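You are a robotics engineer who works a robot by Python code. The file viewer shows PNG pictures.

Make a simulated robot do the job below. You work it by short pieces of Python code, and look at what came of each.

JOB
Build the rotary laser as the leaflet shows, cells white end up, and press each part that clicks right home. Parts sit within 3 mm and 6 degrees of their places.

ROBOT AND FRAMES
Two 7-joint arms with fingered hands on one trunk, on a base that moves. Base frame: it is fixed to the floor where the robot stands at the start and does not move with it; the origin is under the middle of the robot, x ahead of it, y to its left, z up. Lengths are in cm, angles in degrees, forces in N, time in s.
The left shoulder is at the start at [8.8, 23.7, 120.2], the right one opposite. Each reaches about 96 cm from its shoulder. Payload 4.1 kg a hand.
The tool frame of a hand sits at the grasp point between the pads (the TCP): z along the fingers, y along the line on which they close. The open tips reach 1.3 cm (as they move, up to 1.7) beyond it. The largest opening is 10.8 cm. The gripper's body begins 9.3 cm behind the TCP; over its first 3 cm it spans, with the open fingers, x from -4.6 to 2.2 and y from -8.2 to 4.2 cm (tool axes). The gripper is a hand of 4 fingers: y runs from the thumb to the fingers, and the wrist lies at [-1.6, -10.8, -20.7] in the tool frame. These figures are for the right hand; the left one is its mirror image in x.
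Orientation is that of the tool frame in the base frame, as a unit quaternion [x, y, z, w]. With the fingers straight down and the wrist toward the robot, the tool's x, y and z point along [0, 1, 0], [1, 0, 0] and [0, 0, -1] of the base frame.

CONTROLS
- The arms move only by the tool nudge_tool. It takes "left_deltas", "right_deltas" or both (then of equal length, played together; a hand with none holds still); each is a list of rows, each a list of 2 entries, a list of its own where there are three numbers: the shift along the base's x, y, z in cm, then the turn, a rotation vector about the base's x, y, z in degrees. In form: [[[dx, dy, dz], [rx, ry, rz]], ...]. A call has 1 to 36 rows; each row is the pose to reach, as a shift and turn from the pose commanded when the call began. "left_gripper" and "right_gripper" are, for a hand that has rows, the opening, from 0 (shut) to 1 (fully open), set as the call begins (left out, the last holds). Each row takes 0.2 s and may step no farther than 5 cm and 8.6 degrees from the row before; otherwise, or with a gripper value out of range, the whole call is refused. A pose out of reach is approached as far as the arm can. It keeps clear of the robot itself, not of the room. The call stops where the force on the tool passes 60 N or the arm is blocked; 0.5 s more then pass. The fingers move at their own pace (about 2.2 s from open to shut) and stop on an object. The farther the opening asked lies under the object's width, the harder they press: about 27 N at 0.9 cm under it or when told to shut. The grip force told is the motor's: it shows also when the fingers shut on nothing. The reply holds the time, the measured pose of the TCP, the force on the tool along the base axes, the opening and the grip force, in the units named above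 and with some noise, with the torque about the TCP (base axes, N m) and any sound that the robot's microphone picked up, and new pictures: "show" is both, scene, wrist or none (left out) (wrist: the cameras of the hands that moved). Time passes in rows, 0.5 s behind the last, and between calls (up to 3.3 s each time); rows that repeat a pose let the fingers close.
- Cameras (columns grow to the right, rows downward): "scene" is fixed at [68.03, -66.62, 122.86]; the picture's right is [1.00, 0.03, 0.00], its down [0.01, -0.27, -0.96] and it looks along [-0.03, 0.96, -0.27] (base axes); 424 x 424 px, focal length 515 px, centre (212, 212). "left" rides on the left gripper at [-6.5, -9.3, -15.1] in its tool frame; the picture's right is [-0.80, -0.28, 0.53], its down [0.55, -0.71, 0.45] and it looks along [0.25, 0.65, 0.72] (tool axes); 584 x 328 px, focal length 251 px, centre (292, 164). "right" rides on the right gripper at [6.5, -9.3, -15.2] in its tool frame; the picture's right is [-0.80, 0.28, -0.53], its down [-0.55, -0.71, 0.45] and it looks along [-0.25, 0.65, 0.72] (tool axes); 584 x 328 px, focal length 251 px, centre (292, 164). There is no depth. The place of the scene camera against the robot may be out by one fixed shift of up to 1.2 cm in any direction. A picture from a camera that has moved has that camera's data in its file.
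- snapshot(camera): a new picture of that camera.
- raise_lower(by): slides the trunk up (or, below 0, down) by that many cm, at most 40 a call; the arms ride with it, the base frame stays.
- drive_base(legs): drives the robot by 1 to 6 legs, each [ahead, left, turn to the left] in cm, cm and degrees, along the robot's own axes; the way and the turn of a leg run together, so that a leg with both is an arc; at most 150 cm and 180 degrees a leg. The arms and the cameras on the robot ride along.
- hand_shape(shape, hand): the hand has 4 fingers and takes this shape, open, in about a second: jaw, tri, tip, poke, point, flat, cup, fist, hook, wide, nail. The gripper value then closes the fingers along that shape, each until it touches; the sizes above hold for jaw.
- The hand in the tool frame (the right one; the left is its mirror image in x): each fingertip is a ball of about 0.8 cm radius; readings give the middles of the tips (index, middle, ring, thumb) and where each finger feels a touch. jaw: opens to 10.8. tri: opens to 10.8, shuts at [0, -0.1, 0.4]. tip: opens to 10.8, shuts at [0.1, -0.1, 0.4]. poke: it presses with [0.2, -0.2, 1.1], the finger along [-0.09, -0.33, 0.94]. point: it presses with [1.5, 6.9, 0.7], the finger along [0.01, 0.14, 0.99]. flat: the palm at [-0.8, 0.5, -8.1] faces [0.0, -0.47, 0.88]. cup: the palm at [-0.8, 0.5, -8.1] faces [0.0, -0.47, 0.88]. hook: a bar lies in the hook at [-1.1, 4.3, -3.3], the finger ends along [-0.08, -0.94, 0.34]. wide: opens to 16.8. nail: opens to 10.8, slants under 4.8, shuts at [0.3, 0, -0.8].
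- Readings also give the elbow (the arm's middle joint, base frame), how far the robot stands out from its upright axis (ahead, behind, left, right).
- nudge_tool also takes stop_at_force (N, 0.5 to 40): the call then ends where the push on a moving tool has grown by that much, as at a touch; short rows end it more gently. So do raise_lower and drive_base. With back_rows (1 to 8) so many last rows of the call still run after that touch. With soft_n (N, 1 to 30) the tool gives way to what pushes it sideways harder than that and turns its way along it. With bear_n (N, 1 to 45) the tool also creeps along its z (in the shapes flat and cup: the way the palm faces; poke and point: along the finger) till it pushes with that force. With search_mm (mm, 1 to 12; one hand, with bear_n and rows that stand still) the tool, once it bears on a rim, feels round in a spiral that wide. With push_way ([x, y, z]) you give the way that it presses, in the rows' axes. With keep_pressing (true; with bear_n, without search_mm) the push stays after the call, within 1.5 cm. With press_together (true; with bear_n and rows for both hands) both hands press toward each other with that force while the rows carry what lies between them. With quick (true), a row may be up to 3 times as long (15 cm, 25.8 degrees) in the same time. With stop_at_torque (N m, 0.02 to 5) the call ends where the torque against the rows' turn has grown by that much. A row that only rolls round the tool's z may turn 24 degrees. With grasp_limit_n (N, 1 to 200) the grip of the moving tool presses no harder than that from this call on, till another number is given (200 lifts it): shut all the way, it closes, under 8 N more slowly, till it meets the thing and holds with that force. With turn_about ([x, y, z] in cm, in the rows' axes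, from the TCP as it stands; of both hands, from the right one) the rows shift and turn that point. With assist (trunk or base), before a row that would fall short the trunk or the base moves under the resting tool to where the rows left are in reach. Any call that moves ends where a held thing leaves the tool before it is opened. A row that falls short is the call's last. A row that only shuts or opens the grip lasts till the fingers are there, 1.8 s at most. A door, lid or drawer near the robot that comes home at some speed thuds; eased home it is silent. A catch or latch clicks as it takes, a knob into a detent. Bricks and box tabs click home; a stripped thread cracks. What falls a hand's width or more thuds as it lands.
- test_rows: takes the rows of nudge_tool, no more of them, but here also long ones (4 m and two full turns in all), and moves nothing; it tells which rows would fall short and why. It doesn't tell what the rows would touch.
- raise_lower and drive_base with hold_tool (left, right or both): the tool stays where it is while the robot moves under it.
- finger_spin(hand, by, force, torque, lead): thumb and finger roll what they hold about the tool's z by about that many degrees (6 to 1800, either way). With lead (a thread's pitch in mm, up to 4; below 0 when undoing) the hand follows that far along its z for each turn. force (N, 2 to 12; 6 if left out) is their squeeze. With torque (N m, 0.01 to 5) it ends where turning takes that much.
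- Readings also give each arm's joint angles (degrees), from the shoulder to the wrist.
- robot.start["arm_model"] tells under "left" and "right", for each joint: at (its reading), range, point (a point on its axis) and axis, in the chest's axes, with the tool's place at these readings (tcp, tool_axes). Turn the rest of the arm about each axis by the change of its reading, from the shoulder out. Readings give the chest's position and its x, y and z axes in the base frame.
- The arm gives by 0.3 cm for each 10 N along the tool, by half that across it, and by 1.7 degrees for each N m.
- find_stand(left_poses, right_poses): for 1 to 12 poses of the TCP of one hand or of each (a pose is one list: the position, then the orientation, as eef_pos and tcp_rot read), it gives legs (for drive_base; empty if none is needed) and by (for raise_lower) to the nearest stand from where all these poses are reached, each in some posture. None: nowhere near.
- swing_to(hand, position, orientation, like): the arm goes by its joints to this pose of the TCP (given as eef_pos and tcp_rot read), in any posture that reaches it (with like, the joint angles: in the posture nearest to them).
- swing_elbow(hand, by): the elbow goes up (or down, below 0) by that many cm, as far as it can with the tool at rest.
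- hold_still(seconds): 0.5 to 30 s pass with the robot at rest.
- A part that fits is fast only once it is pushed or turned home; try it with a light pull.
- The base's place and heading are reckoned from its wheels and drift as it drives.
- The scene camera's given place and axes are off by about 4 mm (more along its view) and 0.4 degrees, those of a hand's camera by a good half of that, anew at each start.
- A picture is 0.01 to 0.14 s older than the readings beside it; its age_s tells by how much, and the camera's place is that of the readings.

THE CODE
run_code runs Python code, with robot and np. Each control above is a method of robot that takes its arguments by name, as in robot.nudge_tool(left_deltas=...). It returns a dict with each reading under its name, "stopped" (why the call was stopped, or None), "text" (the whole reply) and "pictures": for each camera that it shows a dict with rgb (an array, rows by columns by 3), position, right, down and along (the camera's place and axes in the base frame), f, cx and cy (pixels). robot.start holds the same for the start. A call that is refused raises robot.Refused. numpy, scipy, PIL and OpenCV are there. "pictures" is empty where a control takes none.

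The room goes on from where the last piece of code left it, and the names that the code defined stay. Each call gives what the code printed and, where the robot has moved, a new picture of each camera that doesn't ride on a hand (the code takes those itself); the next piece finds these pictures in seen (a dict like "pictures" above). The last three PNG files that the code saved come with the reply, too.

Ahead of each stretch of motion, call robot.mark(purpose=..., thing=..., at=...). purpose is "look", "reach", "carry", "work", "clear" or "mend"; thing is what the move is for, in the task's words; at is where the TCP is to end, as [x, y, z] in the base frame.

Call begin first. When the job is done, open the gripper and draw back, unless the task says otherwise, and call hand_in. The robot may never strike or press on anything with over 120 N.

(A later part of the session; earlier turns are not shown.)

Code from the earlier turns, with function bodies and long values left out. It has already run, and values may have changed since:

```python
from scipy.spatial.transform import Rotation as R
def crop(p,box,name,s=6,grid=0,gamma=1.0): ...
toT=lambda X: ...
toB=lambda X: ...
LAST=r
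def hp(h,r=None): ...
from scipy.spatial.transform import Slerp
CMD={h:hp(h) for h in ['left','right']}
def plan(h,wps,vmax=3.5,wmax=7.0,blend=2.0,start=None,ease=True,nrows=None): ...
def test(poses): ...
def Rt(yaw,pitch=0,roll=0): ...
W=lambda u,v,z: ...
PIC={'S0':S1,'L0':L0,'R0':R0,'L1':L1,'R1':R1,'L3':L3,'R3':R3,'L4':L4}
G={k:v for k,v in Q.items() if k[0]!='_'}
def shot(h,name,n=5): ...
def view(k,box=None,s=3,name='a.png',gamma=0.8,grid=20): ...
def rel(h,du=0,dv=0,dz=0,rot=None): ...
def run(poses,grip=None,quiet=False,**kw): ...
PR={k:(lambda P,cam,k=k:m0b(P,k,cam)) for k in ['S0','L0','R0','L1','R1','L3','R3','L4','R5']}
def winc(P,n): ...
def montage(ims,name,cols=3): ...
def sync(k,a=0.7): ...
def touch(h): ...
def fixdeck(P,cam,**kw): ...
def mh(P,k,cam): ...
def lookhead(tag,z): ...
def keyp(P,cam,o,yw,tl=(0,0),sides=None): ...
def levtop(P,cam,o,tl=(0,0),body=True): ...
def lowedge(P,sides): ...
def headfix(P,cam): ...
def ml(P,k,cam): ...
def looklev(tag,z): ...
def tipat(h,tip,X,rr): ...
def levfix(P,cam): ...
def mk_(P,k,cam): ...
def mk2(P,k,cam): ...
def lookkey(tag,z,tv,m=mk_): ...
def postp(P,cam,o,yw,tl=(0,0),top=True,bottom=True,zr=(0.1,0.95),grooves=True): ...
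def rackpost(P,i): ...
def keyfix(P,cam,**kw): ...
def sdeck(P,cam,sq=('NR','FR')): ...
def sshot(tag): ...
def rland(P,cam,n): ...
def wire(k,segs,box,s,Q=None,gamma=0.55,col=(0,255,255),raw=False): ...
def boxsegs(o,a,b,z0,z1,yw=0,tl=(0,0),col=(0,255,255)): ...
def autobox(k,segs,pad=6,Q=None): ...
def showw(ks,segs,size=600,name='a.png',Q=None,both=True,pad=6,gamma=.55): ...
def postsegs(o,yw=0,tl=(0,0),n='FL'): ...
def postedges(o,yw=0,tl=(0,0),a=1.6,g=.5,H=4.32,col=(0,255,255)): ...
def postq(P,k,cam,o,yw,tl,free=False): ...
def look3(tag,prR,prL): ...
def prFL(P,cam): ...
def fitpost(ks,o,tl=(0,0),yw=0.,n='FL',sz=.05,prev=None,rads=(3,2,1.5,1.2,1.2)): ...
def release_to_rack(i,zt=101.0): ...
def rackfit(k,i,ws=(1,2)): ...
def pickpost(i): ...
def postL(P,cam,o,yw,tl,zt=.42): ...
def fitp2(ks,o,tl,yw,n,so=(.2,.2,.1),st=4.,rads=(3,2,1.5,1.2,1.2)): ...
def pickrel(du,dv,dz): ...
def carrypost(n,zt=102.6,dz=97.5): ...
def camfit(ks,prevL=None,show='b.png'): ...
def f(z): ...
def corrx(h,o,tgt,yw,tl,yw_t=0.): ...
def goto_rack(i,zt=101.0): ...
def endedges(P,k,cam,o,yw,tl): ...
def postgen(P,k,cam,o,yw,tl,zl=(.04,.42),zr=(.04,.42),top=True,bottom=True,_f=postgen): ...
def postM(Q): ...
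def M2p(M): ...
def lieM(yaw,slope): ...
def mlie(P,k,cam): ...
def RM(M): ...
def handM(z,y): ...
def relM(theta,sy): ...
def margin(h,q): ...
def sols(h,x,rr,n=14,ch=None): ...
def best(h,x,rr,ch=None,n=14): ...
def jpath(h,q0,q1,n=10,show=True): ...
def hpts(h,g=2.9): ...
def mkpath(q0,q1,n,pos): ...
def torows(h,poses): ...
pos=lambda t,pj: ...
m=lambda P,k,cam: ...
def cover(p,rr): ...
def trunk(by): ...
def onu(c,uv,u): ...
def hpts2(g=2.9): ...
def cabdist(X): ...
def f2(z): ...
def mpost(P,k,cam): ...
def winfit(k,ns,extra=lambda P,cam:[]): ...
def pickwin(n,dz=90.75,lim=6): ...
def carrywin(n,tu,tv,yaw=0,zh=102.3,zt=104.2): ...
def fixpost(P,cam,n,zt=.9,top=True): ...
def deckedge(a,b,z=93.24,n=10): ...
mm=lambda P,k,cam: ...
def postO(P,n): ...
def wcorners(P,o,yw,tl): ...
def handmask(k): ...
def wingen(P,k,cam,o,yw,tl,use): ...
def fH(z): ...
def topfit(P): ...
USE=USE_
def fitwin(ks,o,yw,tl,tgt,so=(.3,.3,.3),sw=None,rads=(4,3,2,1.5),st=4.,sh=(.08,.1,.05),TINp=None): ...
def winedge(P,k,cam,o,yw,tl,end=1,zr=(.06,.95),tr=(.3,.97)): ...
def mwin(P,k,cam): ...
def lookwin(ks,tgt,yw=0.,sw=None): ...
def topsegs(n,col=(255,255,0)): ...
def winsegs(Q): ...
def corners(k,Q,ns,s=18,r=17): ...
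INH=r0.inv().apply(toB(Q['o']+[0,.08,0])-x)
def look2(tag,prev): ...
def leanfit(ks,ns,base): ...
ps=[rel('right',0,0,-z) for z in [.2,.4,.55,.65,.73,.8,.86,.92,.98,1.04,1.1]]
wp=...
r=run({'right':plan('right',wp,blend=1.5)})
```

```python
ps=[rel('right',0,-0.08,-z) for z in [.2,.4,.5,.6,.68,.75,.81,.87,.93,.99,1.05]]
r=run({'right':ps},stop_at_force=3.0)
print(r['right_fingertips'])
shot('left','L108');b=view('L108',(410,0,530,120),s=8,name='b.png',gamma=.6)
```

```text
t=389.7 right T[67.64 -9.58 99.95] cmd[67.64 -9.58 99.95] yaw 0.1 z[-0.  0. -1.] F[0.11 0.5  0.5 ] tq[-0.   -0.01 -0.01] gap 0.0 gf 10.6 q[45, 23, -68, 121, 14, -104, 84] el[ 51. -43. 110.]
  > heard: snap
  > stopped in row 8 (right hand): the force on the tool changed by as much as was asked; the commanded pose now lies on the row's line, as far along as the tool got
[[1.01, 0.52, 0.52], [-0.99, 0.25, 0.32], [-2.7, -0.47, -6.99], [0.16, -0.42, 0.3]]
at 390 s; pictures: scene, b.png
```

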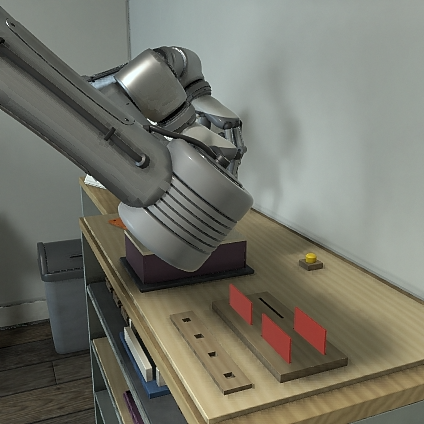

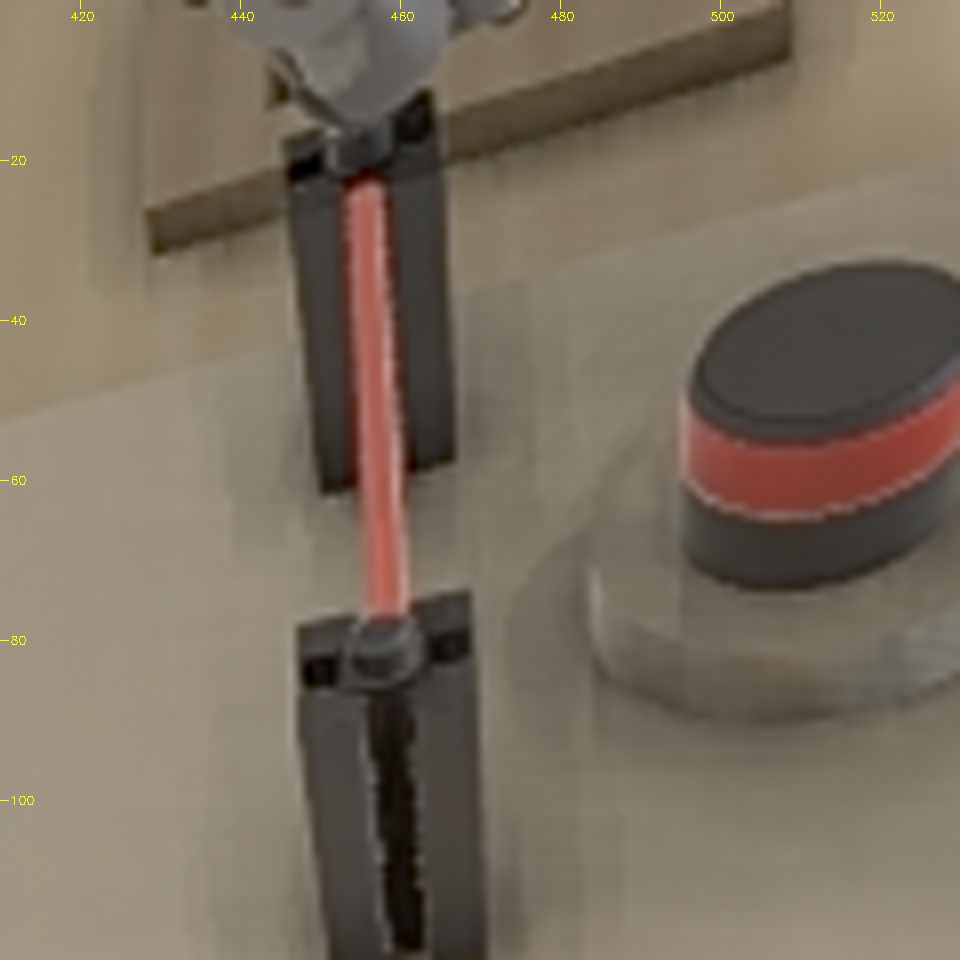

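```python
print(list(PIC)[:40])
import os;print([f for f in os.listdir('.') if f.endswith('.png')])
ks=[k for k in PIC if k[0]=='L'][:9]
montage([view(k,(0,0,584,328),s=1,name='t.png') for k in ks],'a.png',cols=3);print(ks)
```

```text
['S0', 'L0', 'R0', 'L1', 'R1', 'L3', 'R3', 'L4', 'R5', 'R6', 'R7', 'L7', 'R8', 'L8', 'R9', 'L9', 'R10', 'L10', 'R11', 'L11', 'R12', 'L12', 'R13', 'L13', 'R14', 'R15', 'L15', 'R16', 'L16', 'R17', 'L17', 'R18', 'L18', 'R19', 'R20', 'L20', 'R21', 'L21', 'R22', 'L22']
['a.png', 'c.png', 'scene.png', 'left.png', 'b.png', 'right.png']
['L0', 'L1', 'L3', 'L4', 'L7', 'L8', 'L9', 'L10', 'L11']
at 390 s; pictures: t.png, a.png
```

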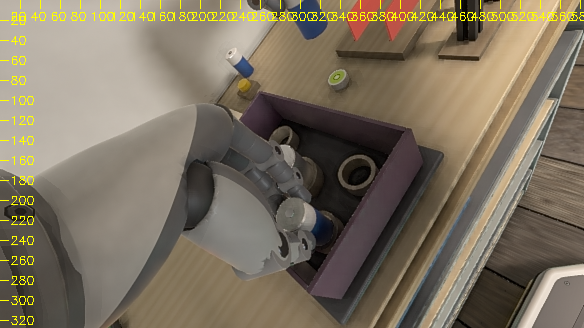

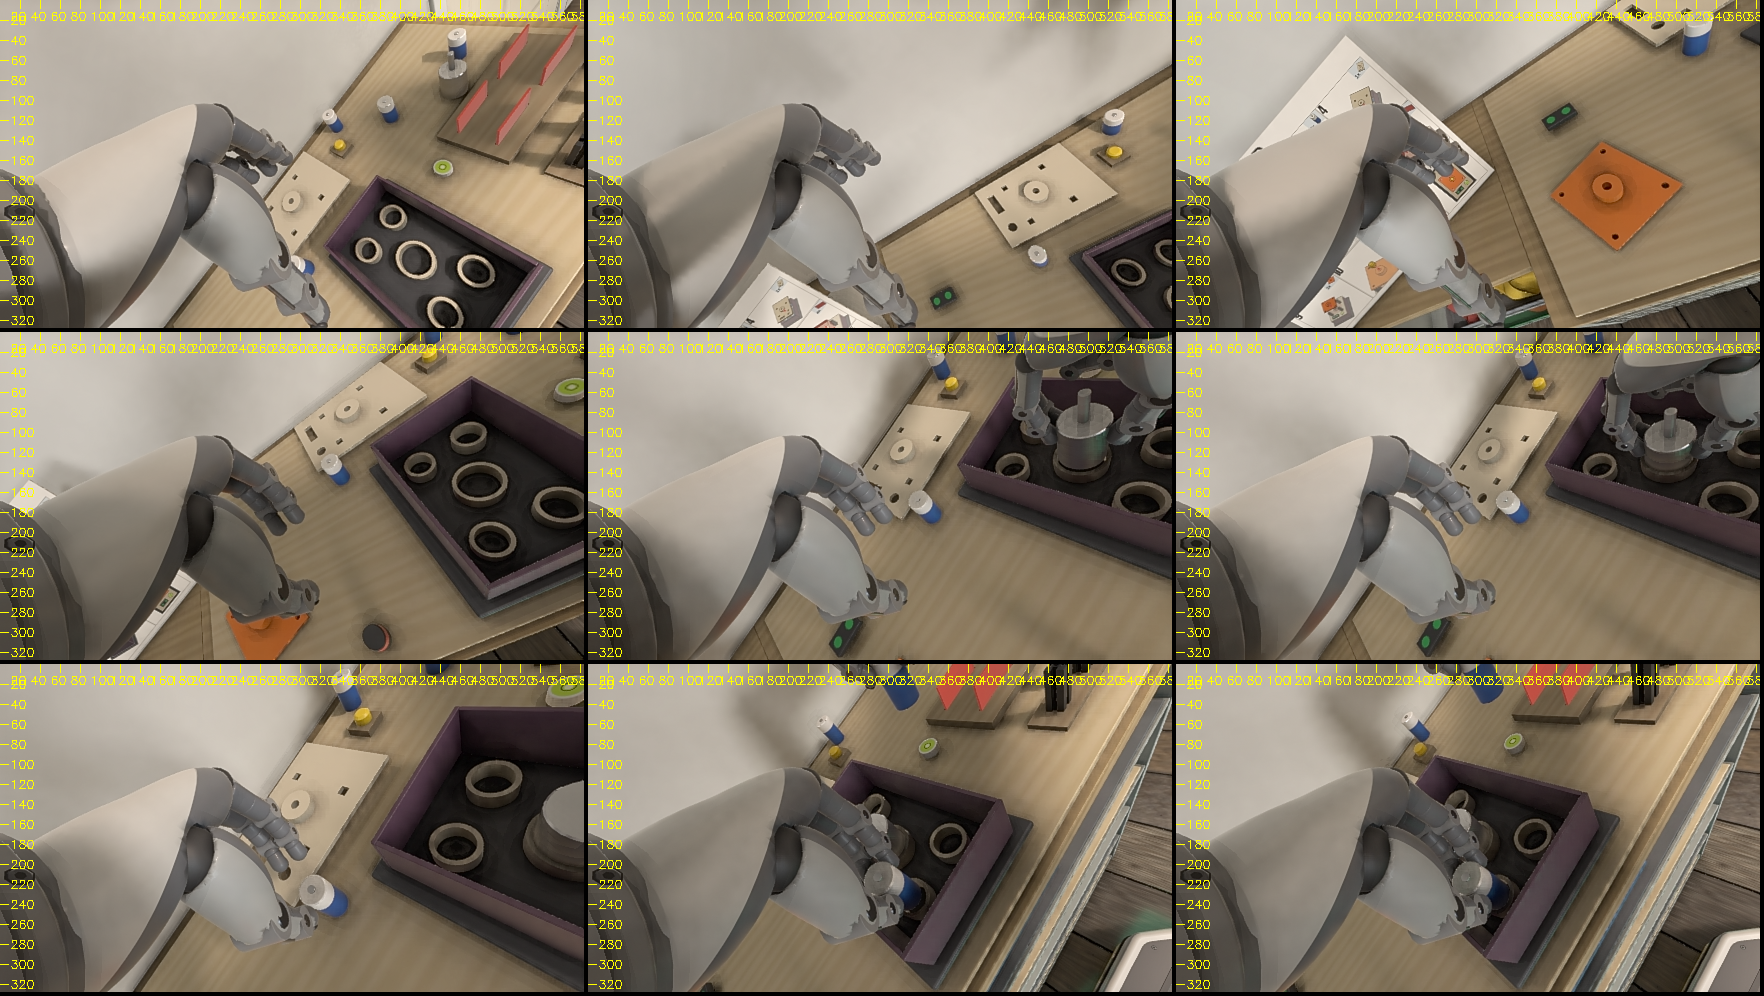

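```python
cands=[(n,v) for n,v in globals().items() if isinstance(v,dict) and 'rgb' in v]
print([(n,np.shape(v['rgb'])) for n,v in cands])
montage([crop(v,(0,0,np.shape(v['rgb'])[1],np.shape(v['rgb'])[0]),'t.png',1) for n,v in cands[:12]]+[view(k,(0,0,584,328),s=1,name='t.png',grid=0) for k in ['R0','R1','R3']],'a.png',cols=3)
view('S0',(70,80,230,210),s=8,name='b.png')
```

```text
[('S0', (424, 424, 3)), ('L0', (328, 584, 3)), ('R0', (328, 584, 3)), ('S1', (424, 424, 3)), ('L1', (328, 584, 3)), ('R1', (328, 584, 3)), ('L2', (328, 584, 3)), ('L3', (328, 584, 3)), ('R3', (328, 584, 3)), ('L4', (328, 584, 3))]
at 390 s; pictures: t.png, a.png, b.png
```

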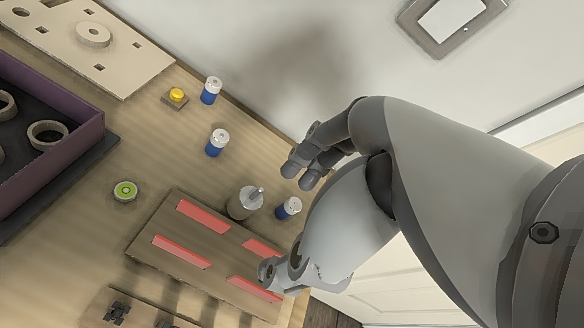

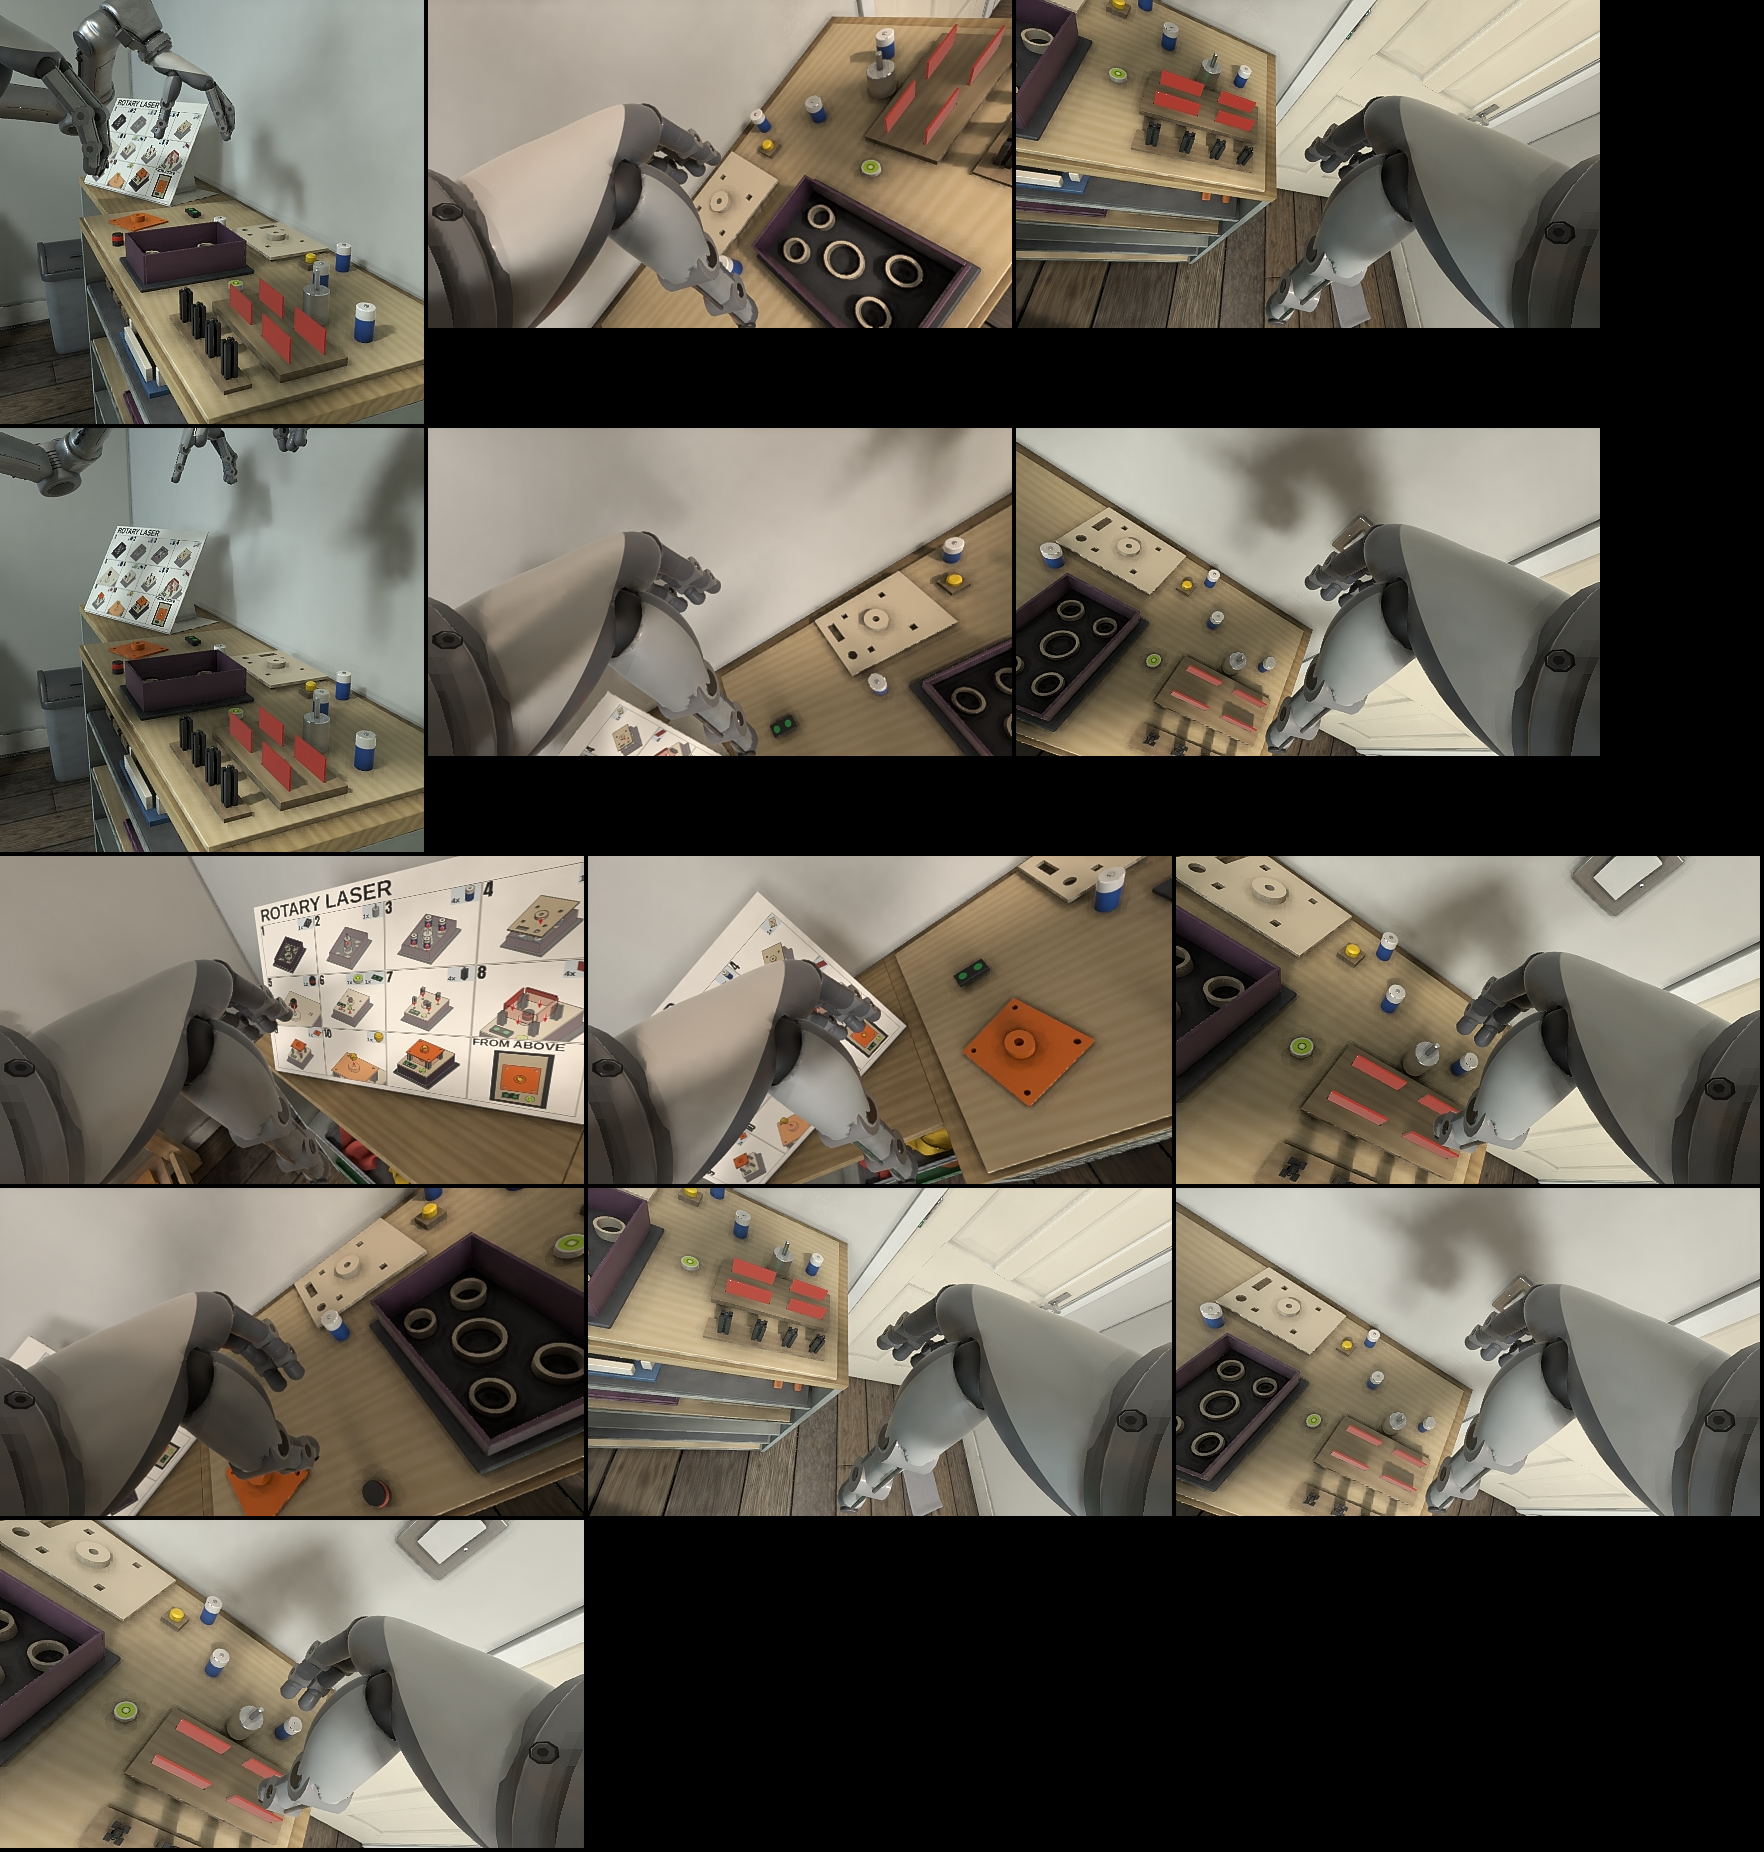

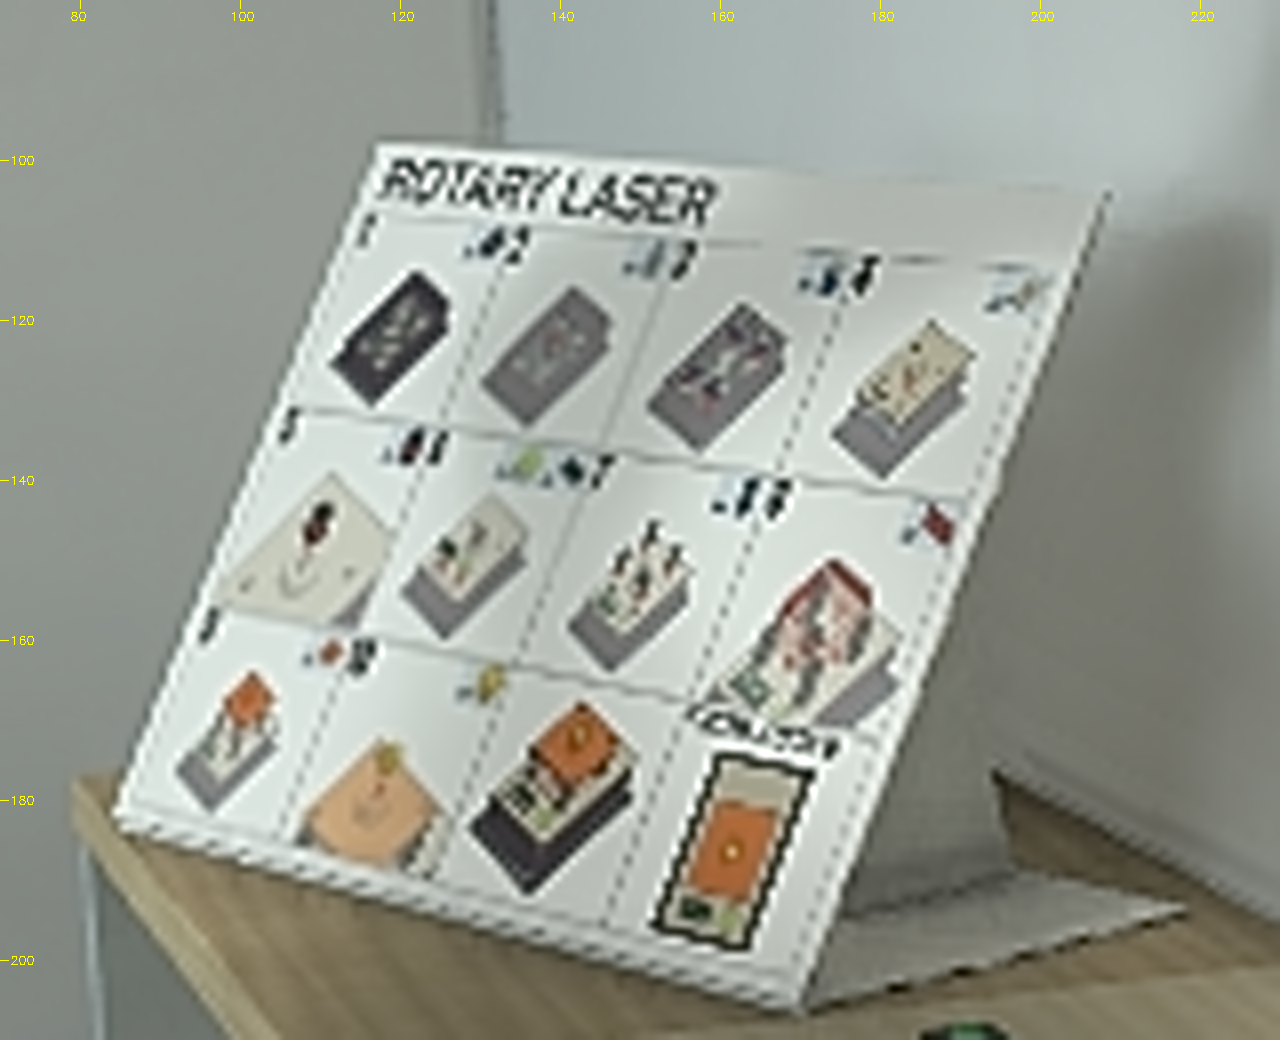

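```python
wc=winc(G,1)
robot.mark(purpose="reach",thing="a red window",at=W(wc[0],wc[1],90.75).tolist())
wp=[(*rel('right',0,0,1.6),1.2),(W(66.5,-16,101.5),Rt(0)),(W(wc[0]+.03,wc[1],97),Rt(0)),(W(wc[0]+.03,wc[1],93.4),Rt(0),2)]
ps=plan('right',wp,vmax=3.8,blend=2)
pl=plan('left',[(W(70,13,102),Rt(-55))],nrows=len(ps))
t=test({'right':ps,'left':pl});assert 'every row' in t['text']
r=run({'right':ps,'left':pl},grip={'right':0.18})
shot('right','R109');Q=winfit('R109',[1,3,4])
view('R109',(0,0,584,328),s=3,name='b.png')
```

```text
11 rows: every row is in reach
left fingertips at the last pose, as now bent (base frame): [[59.7, 38.3, 101.6], [60.8, 39.9, 101.6], [59.0, 43.0, 108.0], [56.3, 41.6, 101.7]]
right fingertips at the last pose, as now bent (base frame): [[70.4, 2.5, 92.9], [70.9, 0.5, 93.1], [71.0, -1.3, 100.4], [69.9, 1.4, 93.1]]
t=393.0 right T[ 64.89 -27.35  93.49] cmd[ 64.89 -27.4   93.4 ] yaw 0.1 z[-0.    0.01 -1.  ] F[ 0.09 -1.03  1.  ] tq[ 0.01 -0.02  0.04] gap 1.84 gf 0.1 q[27, 48, -63, 130, 8, -84, 78] el[ 39. -60. 111.]
t=393.0 left T[ 69.65  13.16 102.06] cmd[ 70.  13. 102.] yaw -54.9 z[-0. -0. -1.] F[-0.29 -0.42  0.  ] tq[-0.01  0.    0.  ] gap 3.02 gf 0.0 q[23, 55, -26, 125, 65, -70, -2] el[ 38.  43. 115.]
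edges 37 median |res| px 0.15
   exR109 [-0.03 -0.01 -0.08 -0.02  0.02  0.01] +- [0.05 0.04 0.07 0.1  0.11 0.09]
vTCP [ 64.97 -27.52  93.34] [ 0.02 -0.16 -0.  ]
at 393 s; pictures: scene, a.png, b.png
```

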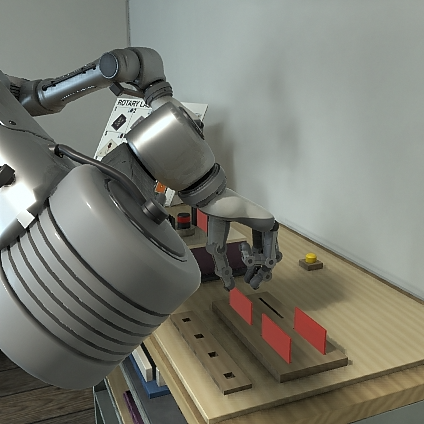

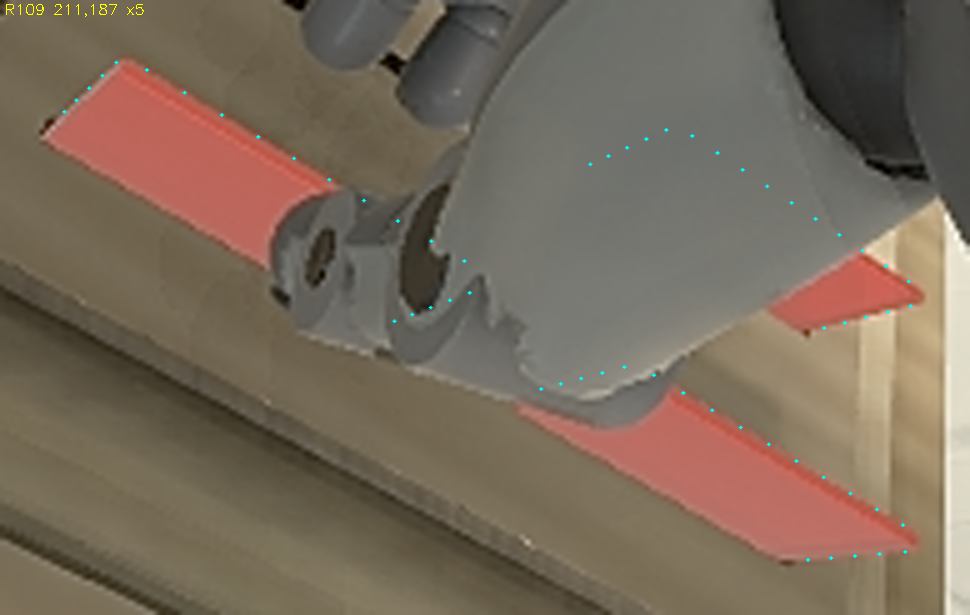

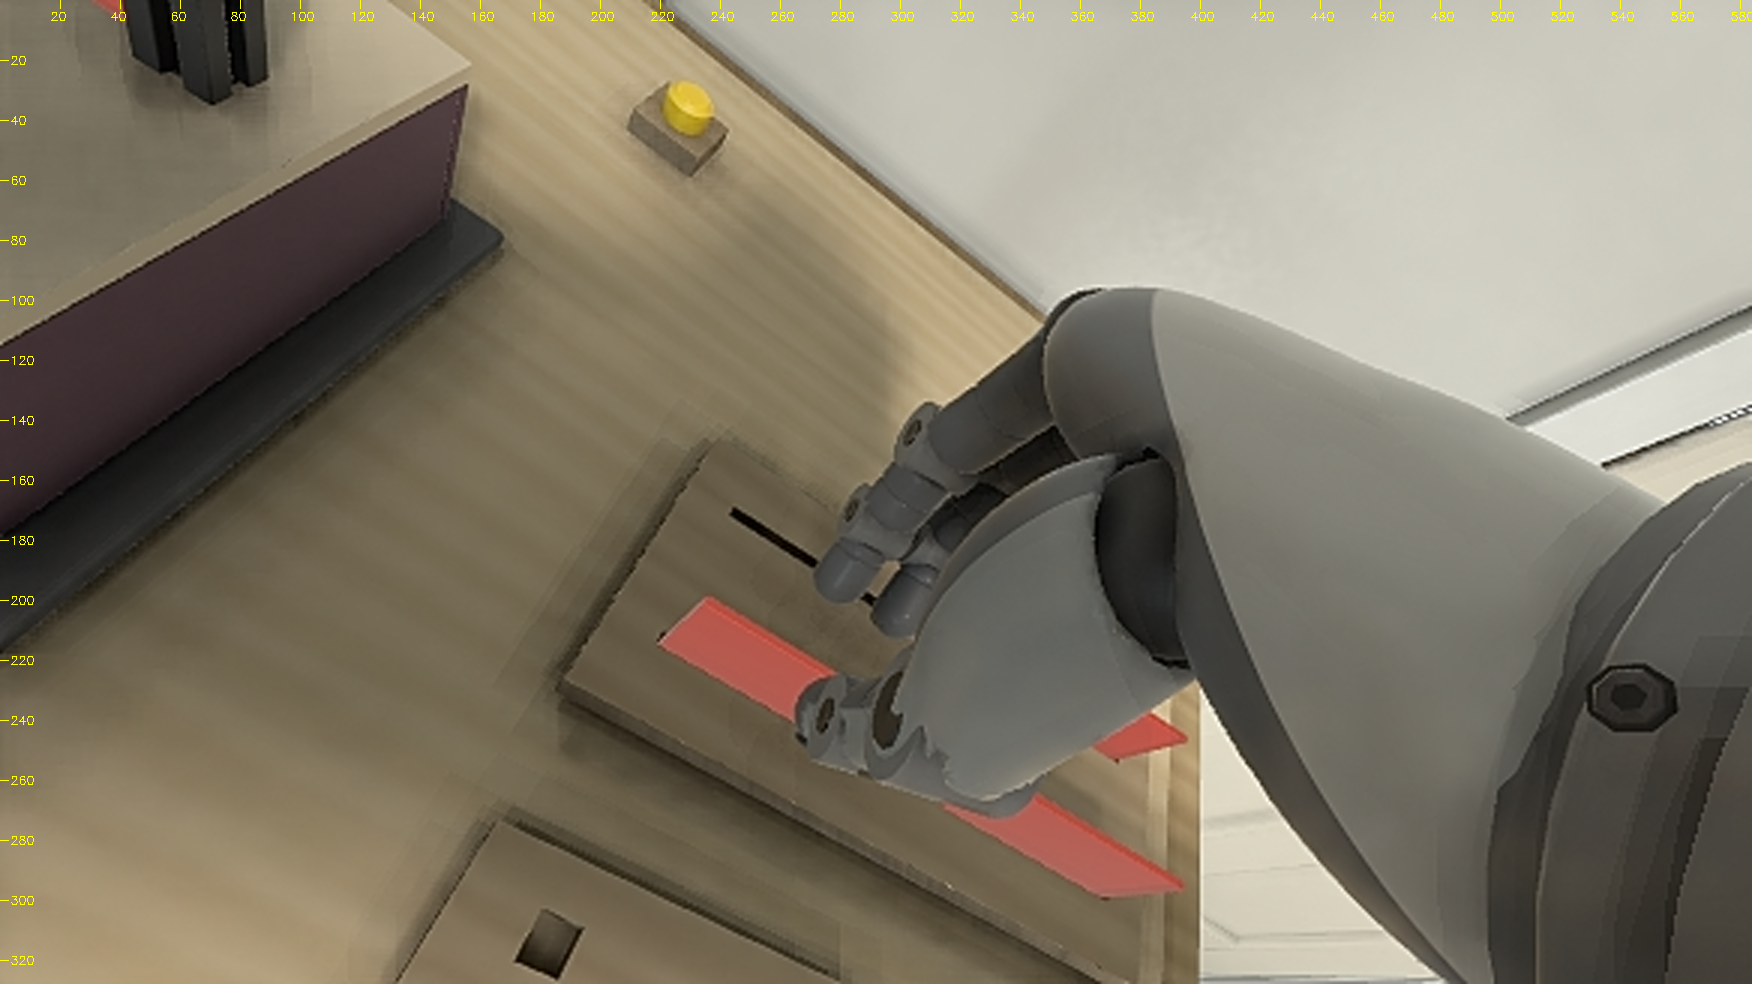

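```python
sync('R109')
pickwin(1)
def carrywin2(tu,tv,R1,zb=98.55,zt=104.6,left=None):
    c,cr=CMD['right'];u,v,z=toT(c);sl=Slerp([0,1],R.concatenate([cr,R1]))
    e=toT(W(tu,tv,zb)-R1.apply(INH))
    robot.mark(purpose="carry",thing="a red window",at=W(tu,tv,97.4).tolist())
    wp=[(W(u,v,92.6),cr,1.0),(W(u,v,97),cr,3),(W(u+(e[0]-u)*.3,v+(e[1]-v)*.3,zt),sl(.4),4),(W(e[0],e[1],zt),R1),(toB(e),R1,1.2)]
    ps={'right':plan('right',wp,vmax=4.2,wmax=7.5,blend=2)}
    if left: ps['left']=plan('left',left,nrows=len(ps['right']))
    t=test(ps);assert 'every row' in t['text']
    return run(ps)
shot('right','R110');view('R110',(200,150,400,310),s=5,name='b.png');print(LAST['text'])
```

```text
sync right [ 0.08 -0.12 -0.06] [ 0.02 -0.16 -0.  ]
t=394.6 right T[ 65.01 -27.22  90.77] cmd[ 64.89 -27.4   90.75] yaw 0.1 z[-0.  0. -1.] F[-0.54  0.02  0.3 ] tq[0.01 0.03 0.02] gap 1.84 gf 0.0 q[25, 47, -64, 127, 5, -81, 78] el[ 38. -59. 110.]
t=396.7 right T[ 65.01 -27.22  90.8 ] cmd[ 64.89 -27.4   90.75] yaw 0.1 z[ 0.    0.01 -1.  ] F[ 0.38  0.6  -0.8 ] tq[ 0.    0.   -0.04] gap 0.0 gf 5.4 q[25, 47, -64, 127, 5, -81, 78] el[ 38. -59. 110.]
  > right_mean force: [0.2, -0.13, 0.36]
  > right_touch: [[0.9, 0.01, 0.58], [-0.85, 0.05, 0.45], -, [0.13, -0.27, 0.26]]
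[[0.87, 0.62, 0.49], [-0.86, 0.77, 0.38], [-2.69, -0.71, -6.87], [0.15, -0.81, 0.32]]
t: 396.7
left_eef_pos: [58.28, 40.36, 102.06]
left_tcp_rot: [0.87, 0.493, -0.001, 0.001]
left_force: [-0.1, -0.3, -0.4]
left_mean force: [-0.23, 0.05, 0.01]
left_torque: [-0.03, 0.01, -0.02]
left_finger_gap: 3.02
left_grip_force: 0.1
left_shape: tri
left_fingertips: [[-0.89, 2.2, 0.46], [0.99, 2.32, 0.36], [2.71, -0.87, -6.01], [0.1, -2.38, 0.31]]
left_joint angles: [23.2, 54.6, -26.5, 125.3, 64.7, -70.0, -1.8]
left_elbow: [16.97, 54.64, 114.67]
right_eef_pos: [70.46, 1.58, 90.8]
right_tcp_rot: [0.544, 0.839, 0.002, -0.003]
right_force: [0.1, 0.7, -0.8]
right_mean force: [0.2, -0.13, 0.36]
right_torque: [0.0, 0.0, -0.04]
right_finger_gap: 0.0
right_grip_force: 5.4
right_shape: tri
right_fingertips: [[0.87, 0.62, 0.49], [-0.86, 0.77, 0.38], [-2.69, -0.71, -6.87], [0.15, -0.81, 0.32]]
right_touch: [[0.9, 0.01, 0.58], [-0.85, 0.05, 0.45], -, [0.13, -0.27, 0.26]]
right_joint angles: [25.0, 47.1, -64.3, 126.6, 5.3, -81.0, 78.0]
right_elbow: [58.84, -38.68, 110.09]
right joints allow a turn about the tool's z of: [70.0, -80.0]
trunk travel left (down, up): [-85.1, 8.9]
robot x, y, heading: [17.56, -3.23, 23.4]
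stands out: [60.9, 28.9, 61.6, 56.2]
chest position: [17.85, -3.08, 134.24]
chest axes: [[0.9165, 0.3999, -0.0031], [-0.3999, 0.9165, -0.0004], [0.0027, 0.0016, 1.0]]
at 397 s; pictures: scene, b.png
```

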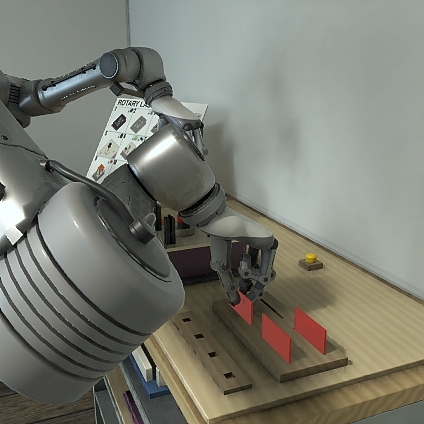

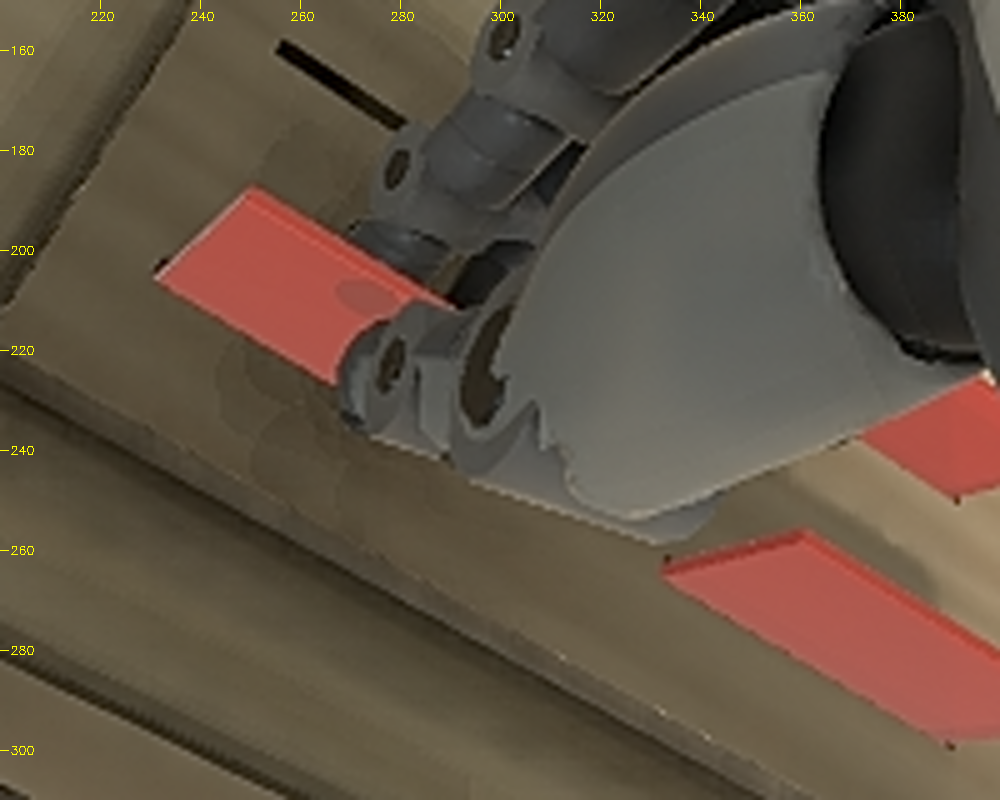

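```python
r=carrywin2(60.34,-4.6,Rt(-2.8,-3))
shot('right','R111');shot('left','L111')
view('R111',(0,0,584,328),s=3,name='a.png');view('L111',(0,0,584,328),s=3,name='b.png');print(LAST['right_fingertips'])
```

```text
14 rows: every row is in reach
right fingertips at the last pose, as now bent (base frame): [[57.1, 21.4, 102.2], [57.8, 19.8, 102.3], [56.8, 17.4, 109.5], [56.0, 20.1, 102.3]]
t=400.1 right T[ 60.23  -4.53 102.82] cmd[ 60.33  -4.64 102.68] yaw -2.8 z[ 0.05  0.   -1.  ] F[-0.38 -0.6   0.2 ] tq[ 0.   -0.02  0.  ] gap 0.0 gf 5.6 q[64, 21, -87, 130, 26, -113, 116] el[ 58. -38. 120.]
  > right_touch: [[0.84, -0.06, 0.45], [-1.04, 0.09, 0.25], -, [0.05, -0.35, 0.32]]
[[0.99, 0.51, 0.44], [-0.99, 0.72, 0.41], [-2.75, -0.49, -7.03], [0.15, -0.81, 0.32]]
at 400 s; pictures: scene, a.png, b.png
```

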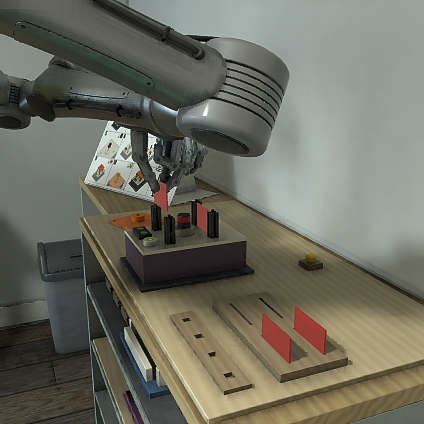

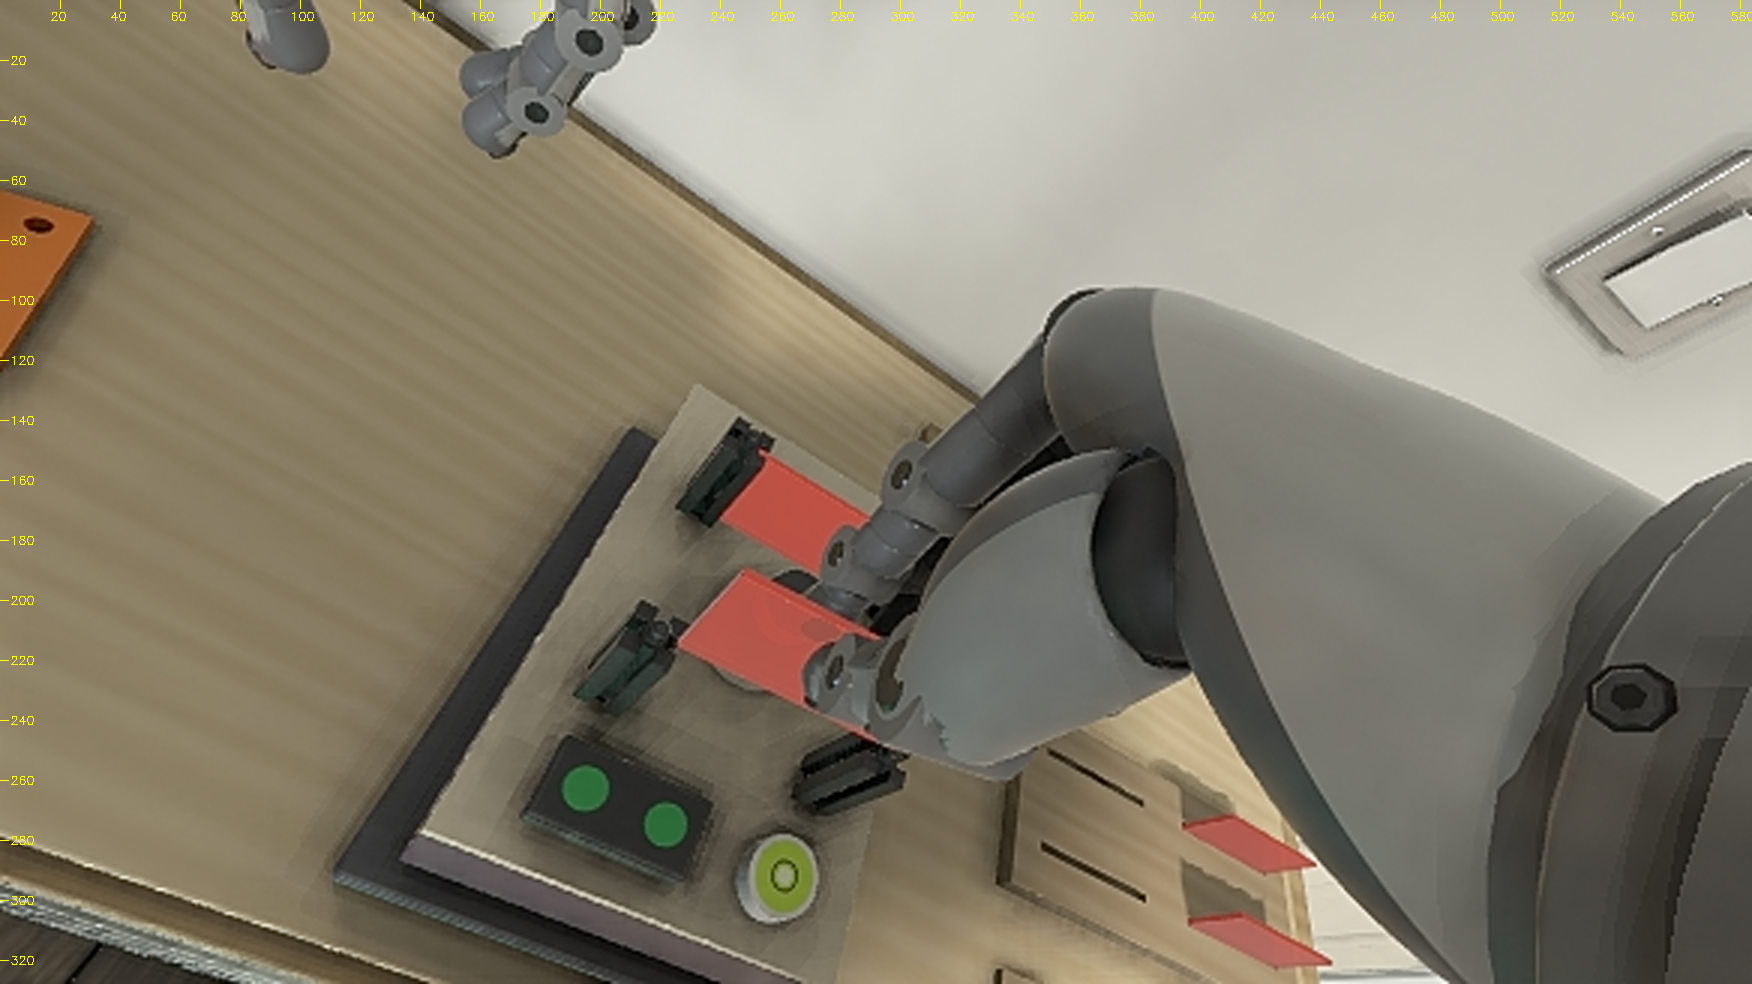

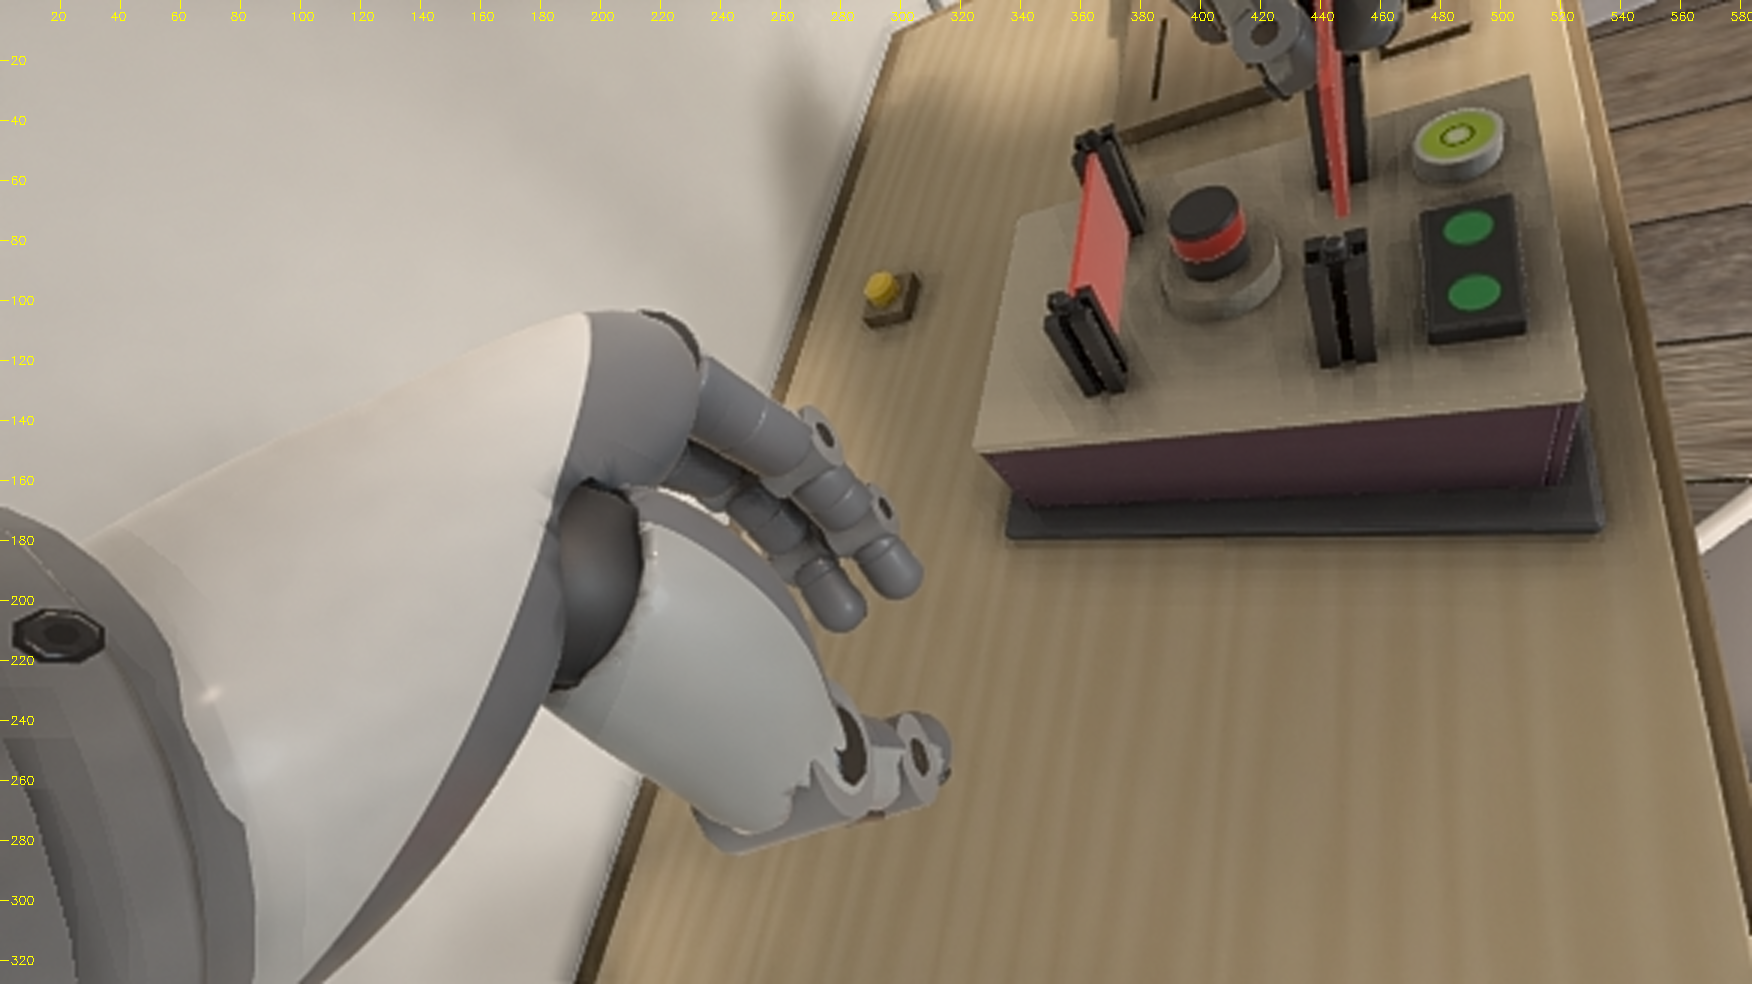

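```python
PR['R111']=lambda P,cam:fixpost(P,cam,'FL')+fixpost(P,cam,'NL')+fixpost(P,cam,'NR',top=False)+keyfix(P,cam)+levfix(P,cam)+[deckedge((73.84,0.3),(73.84,1.7),n=5),deckedge((73.5,1.9),(55,1.9),n=22),deckedge((54.84,1.7),(54.84,-10),n=14)]
PR['L111']=lambda P,cam:fixdeck(P,cam,sides=(0,2))+lowedge(P,(1,))+keyfix(P,cam)+levfix(P,cam)+sum([fixpost(P,cam,n) for n in ['FL','NL','FR']],[])+fixpost(P,cam,'NR',top=False)
camfit(['R111','L111'])
USE['R']={'top':(0.62,0.97),'bot':[(0.03,0.3),(0.45,0.97)],'p':(0.08,0.92)}
Q=lookwin(['R111','L111'],(60.34,-4.6))
```

```text
edges 523 median |res| px 0.14
   exR111 [-0.08  0.01 -0.02 -0.11  0.01  0.05] +- [0.04 0.04 0.03 0.09 0.09 0.07]
   exL111 [ 0.09 -0.   -0.05  0.08  0.03  0.11] +- [0.04 0.04 0.03 0.08 0.07 0.06]
R111 vTCP [ 60.27  -4.56 102.8 ] [ 0.03 -2.78 -2.82]
L111 vTCP [ 69.74  13.1  102.15] [ -0.12  -0.16 -55.24]
from hand [60.26 -4.52 98.67]
edges 70 median |res| px 0.47
   o [60.1  -4.52 98.68] +- [0.02 0.03 0.03]
   yw 0.35 +- 0.4
   tl [1.19 0.05] +- [0.32 0.68]
bottom ends [60.12 -8.05 98.68] [60.08 -0.98 98.68] centre to target [ 0.24 -0.08] above posts 0.85 in hand [ 0.04 -0.07 -0.2 ]
at 400 s; pictures: b.png, a.png
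```

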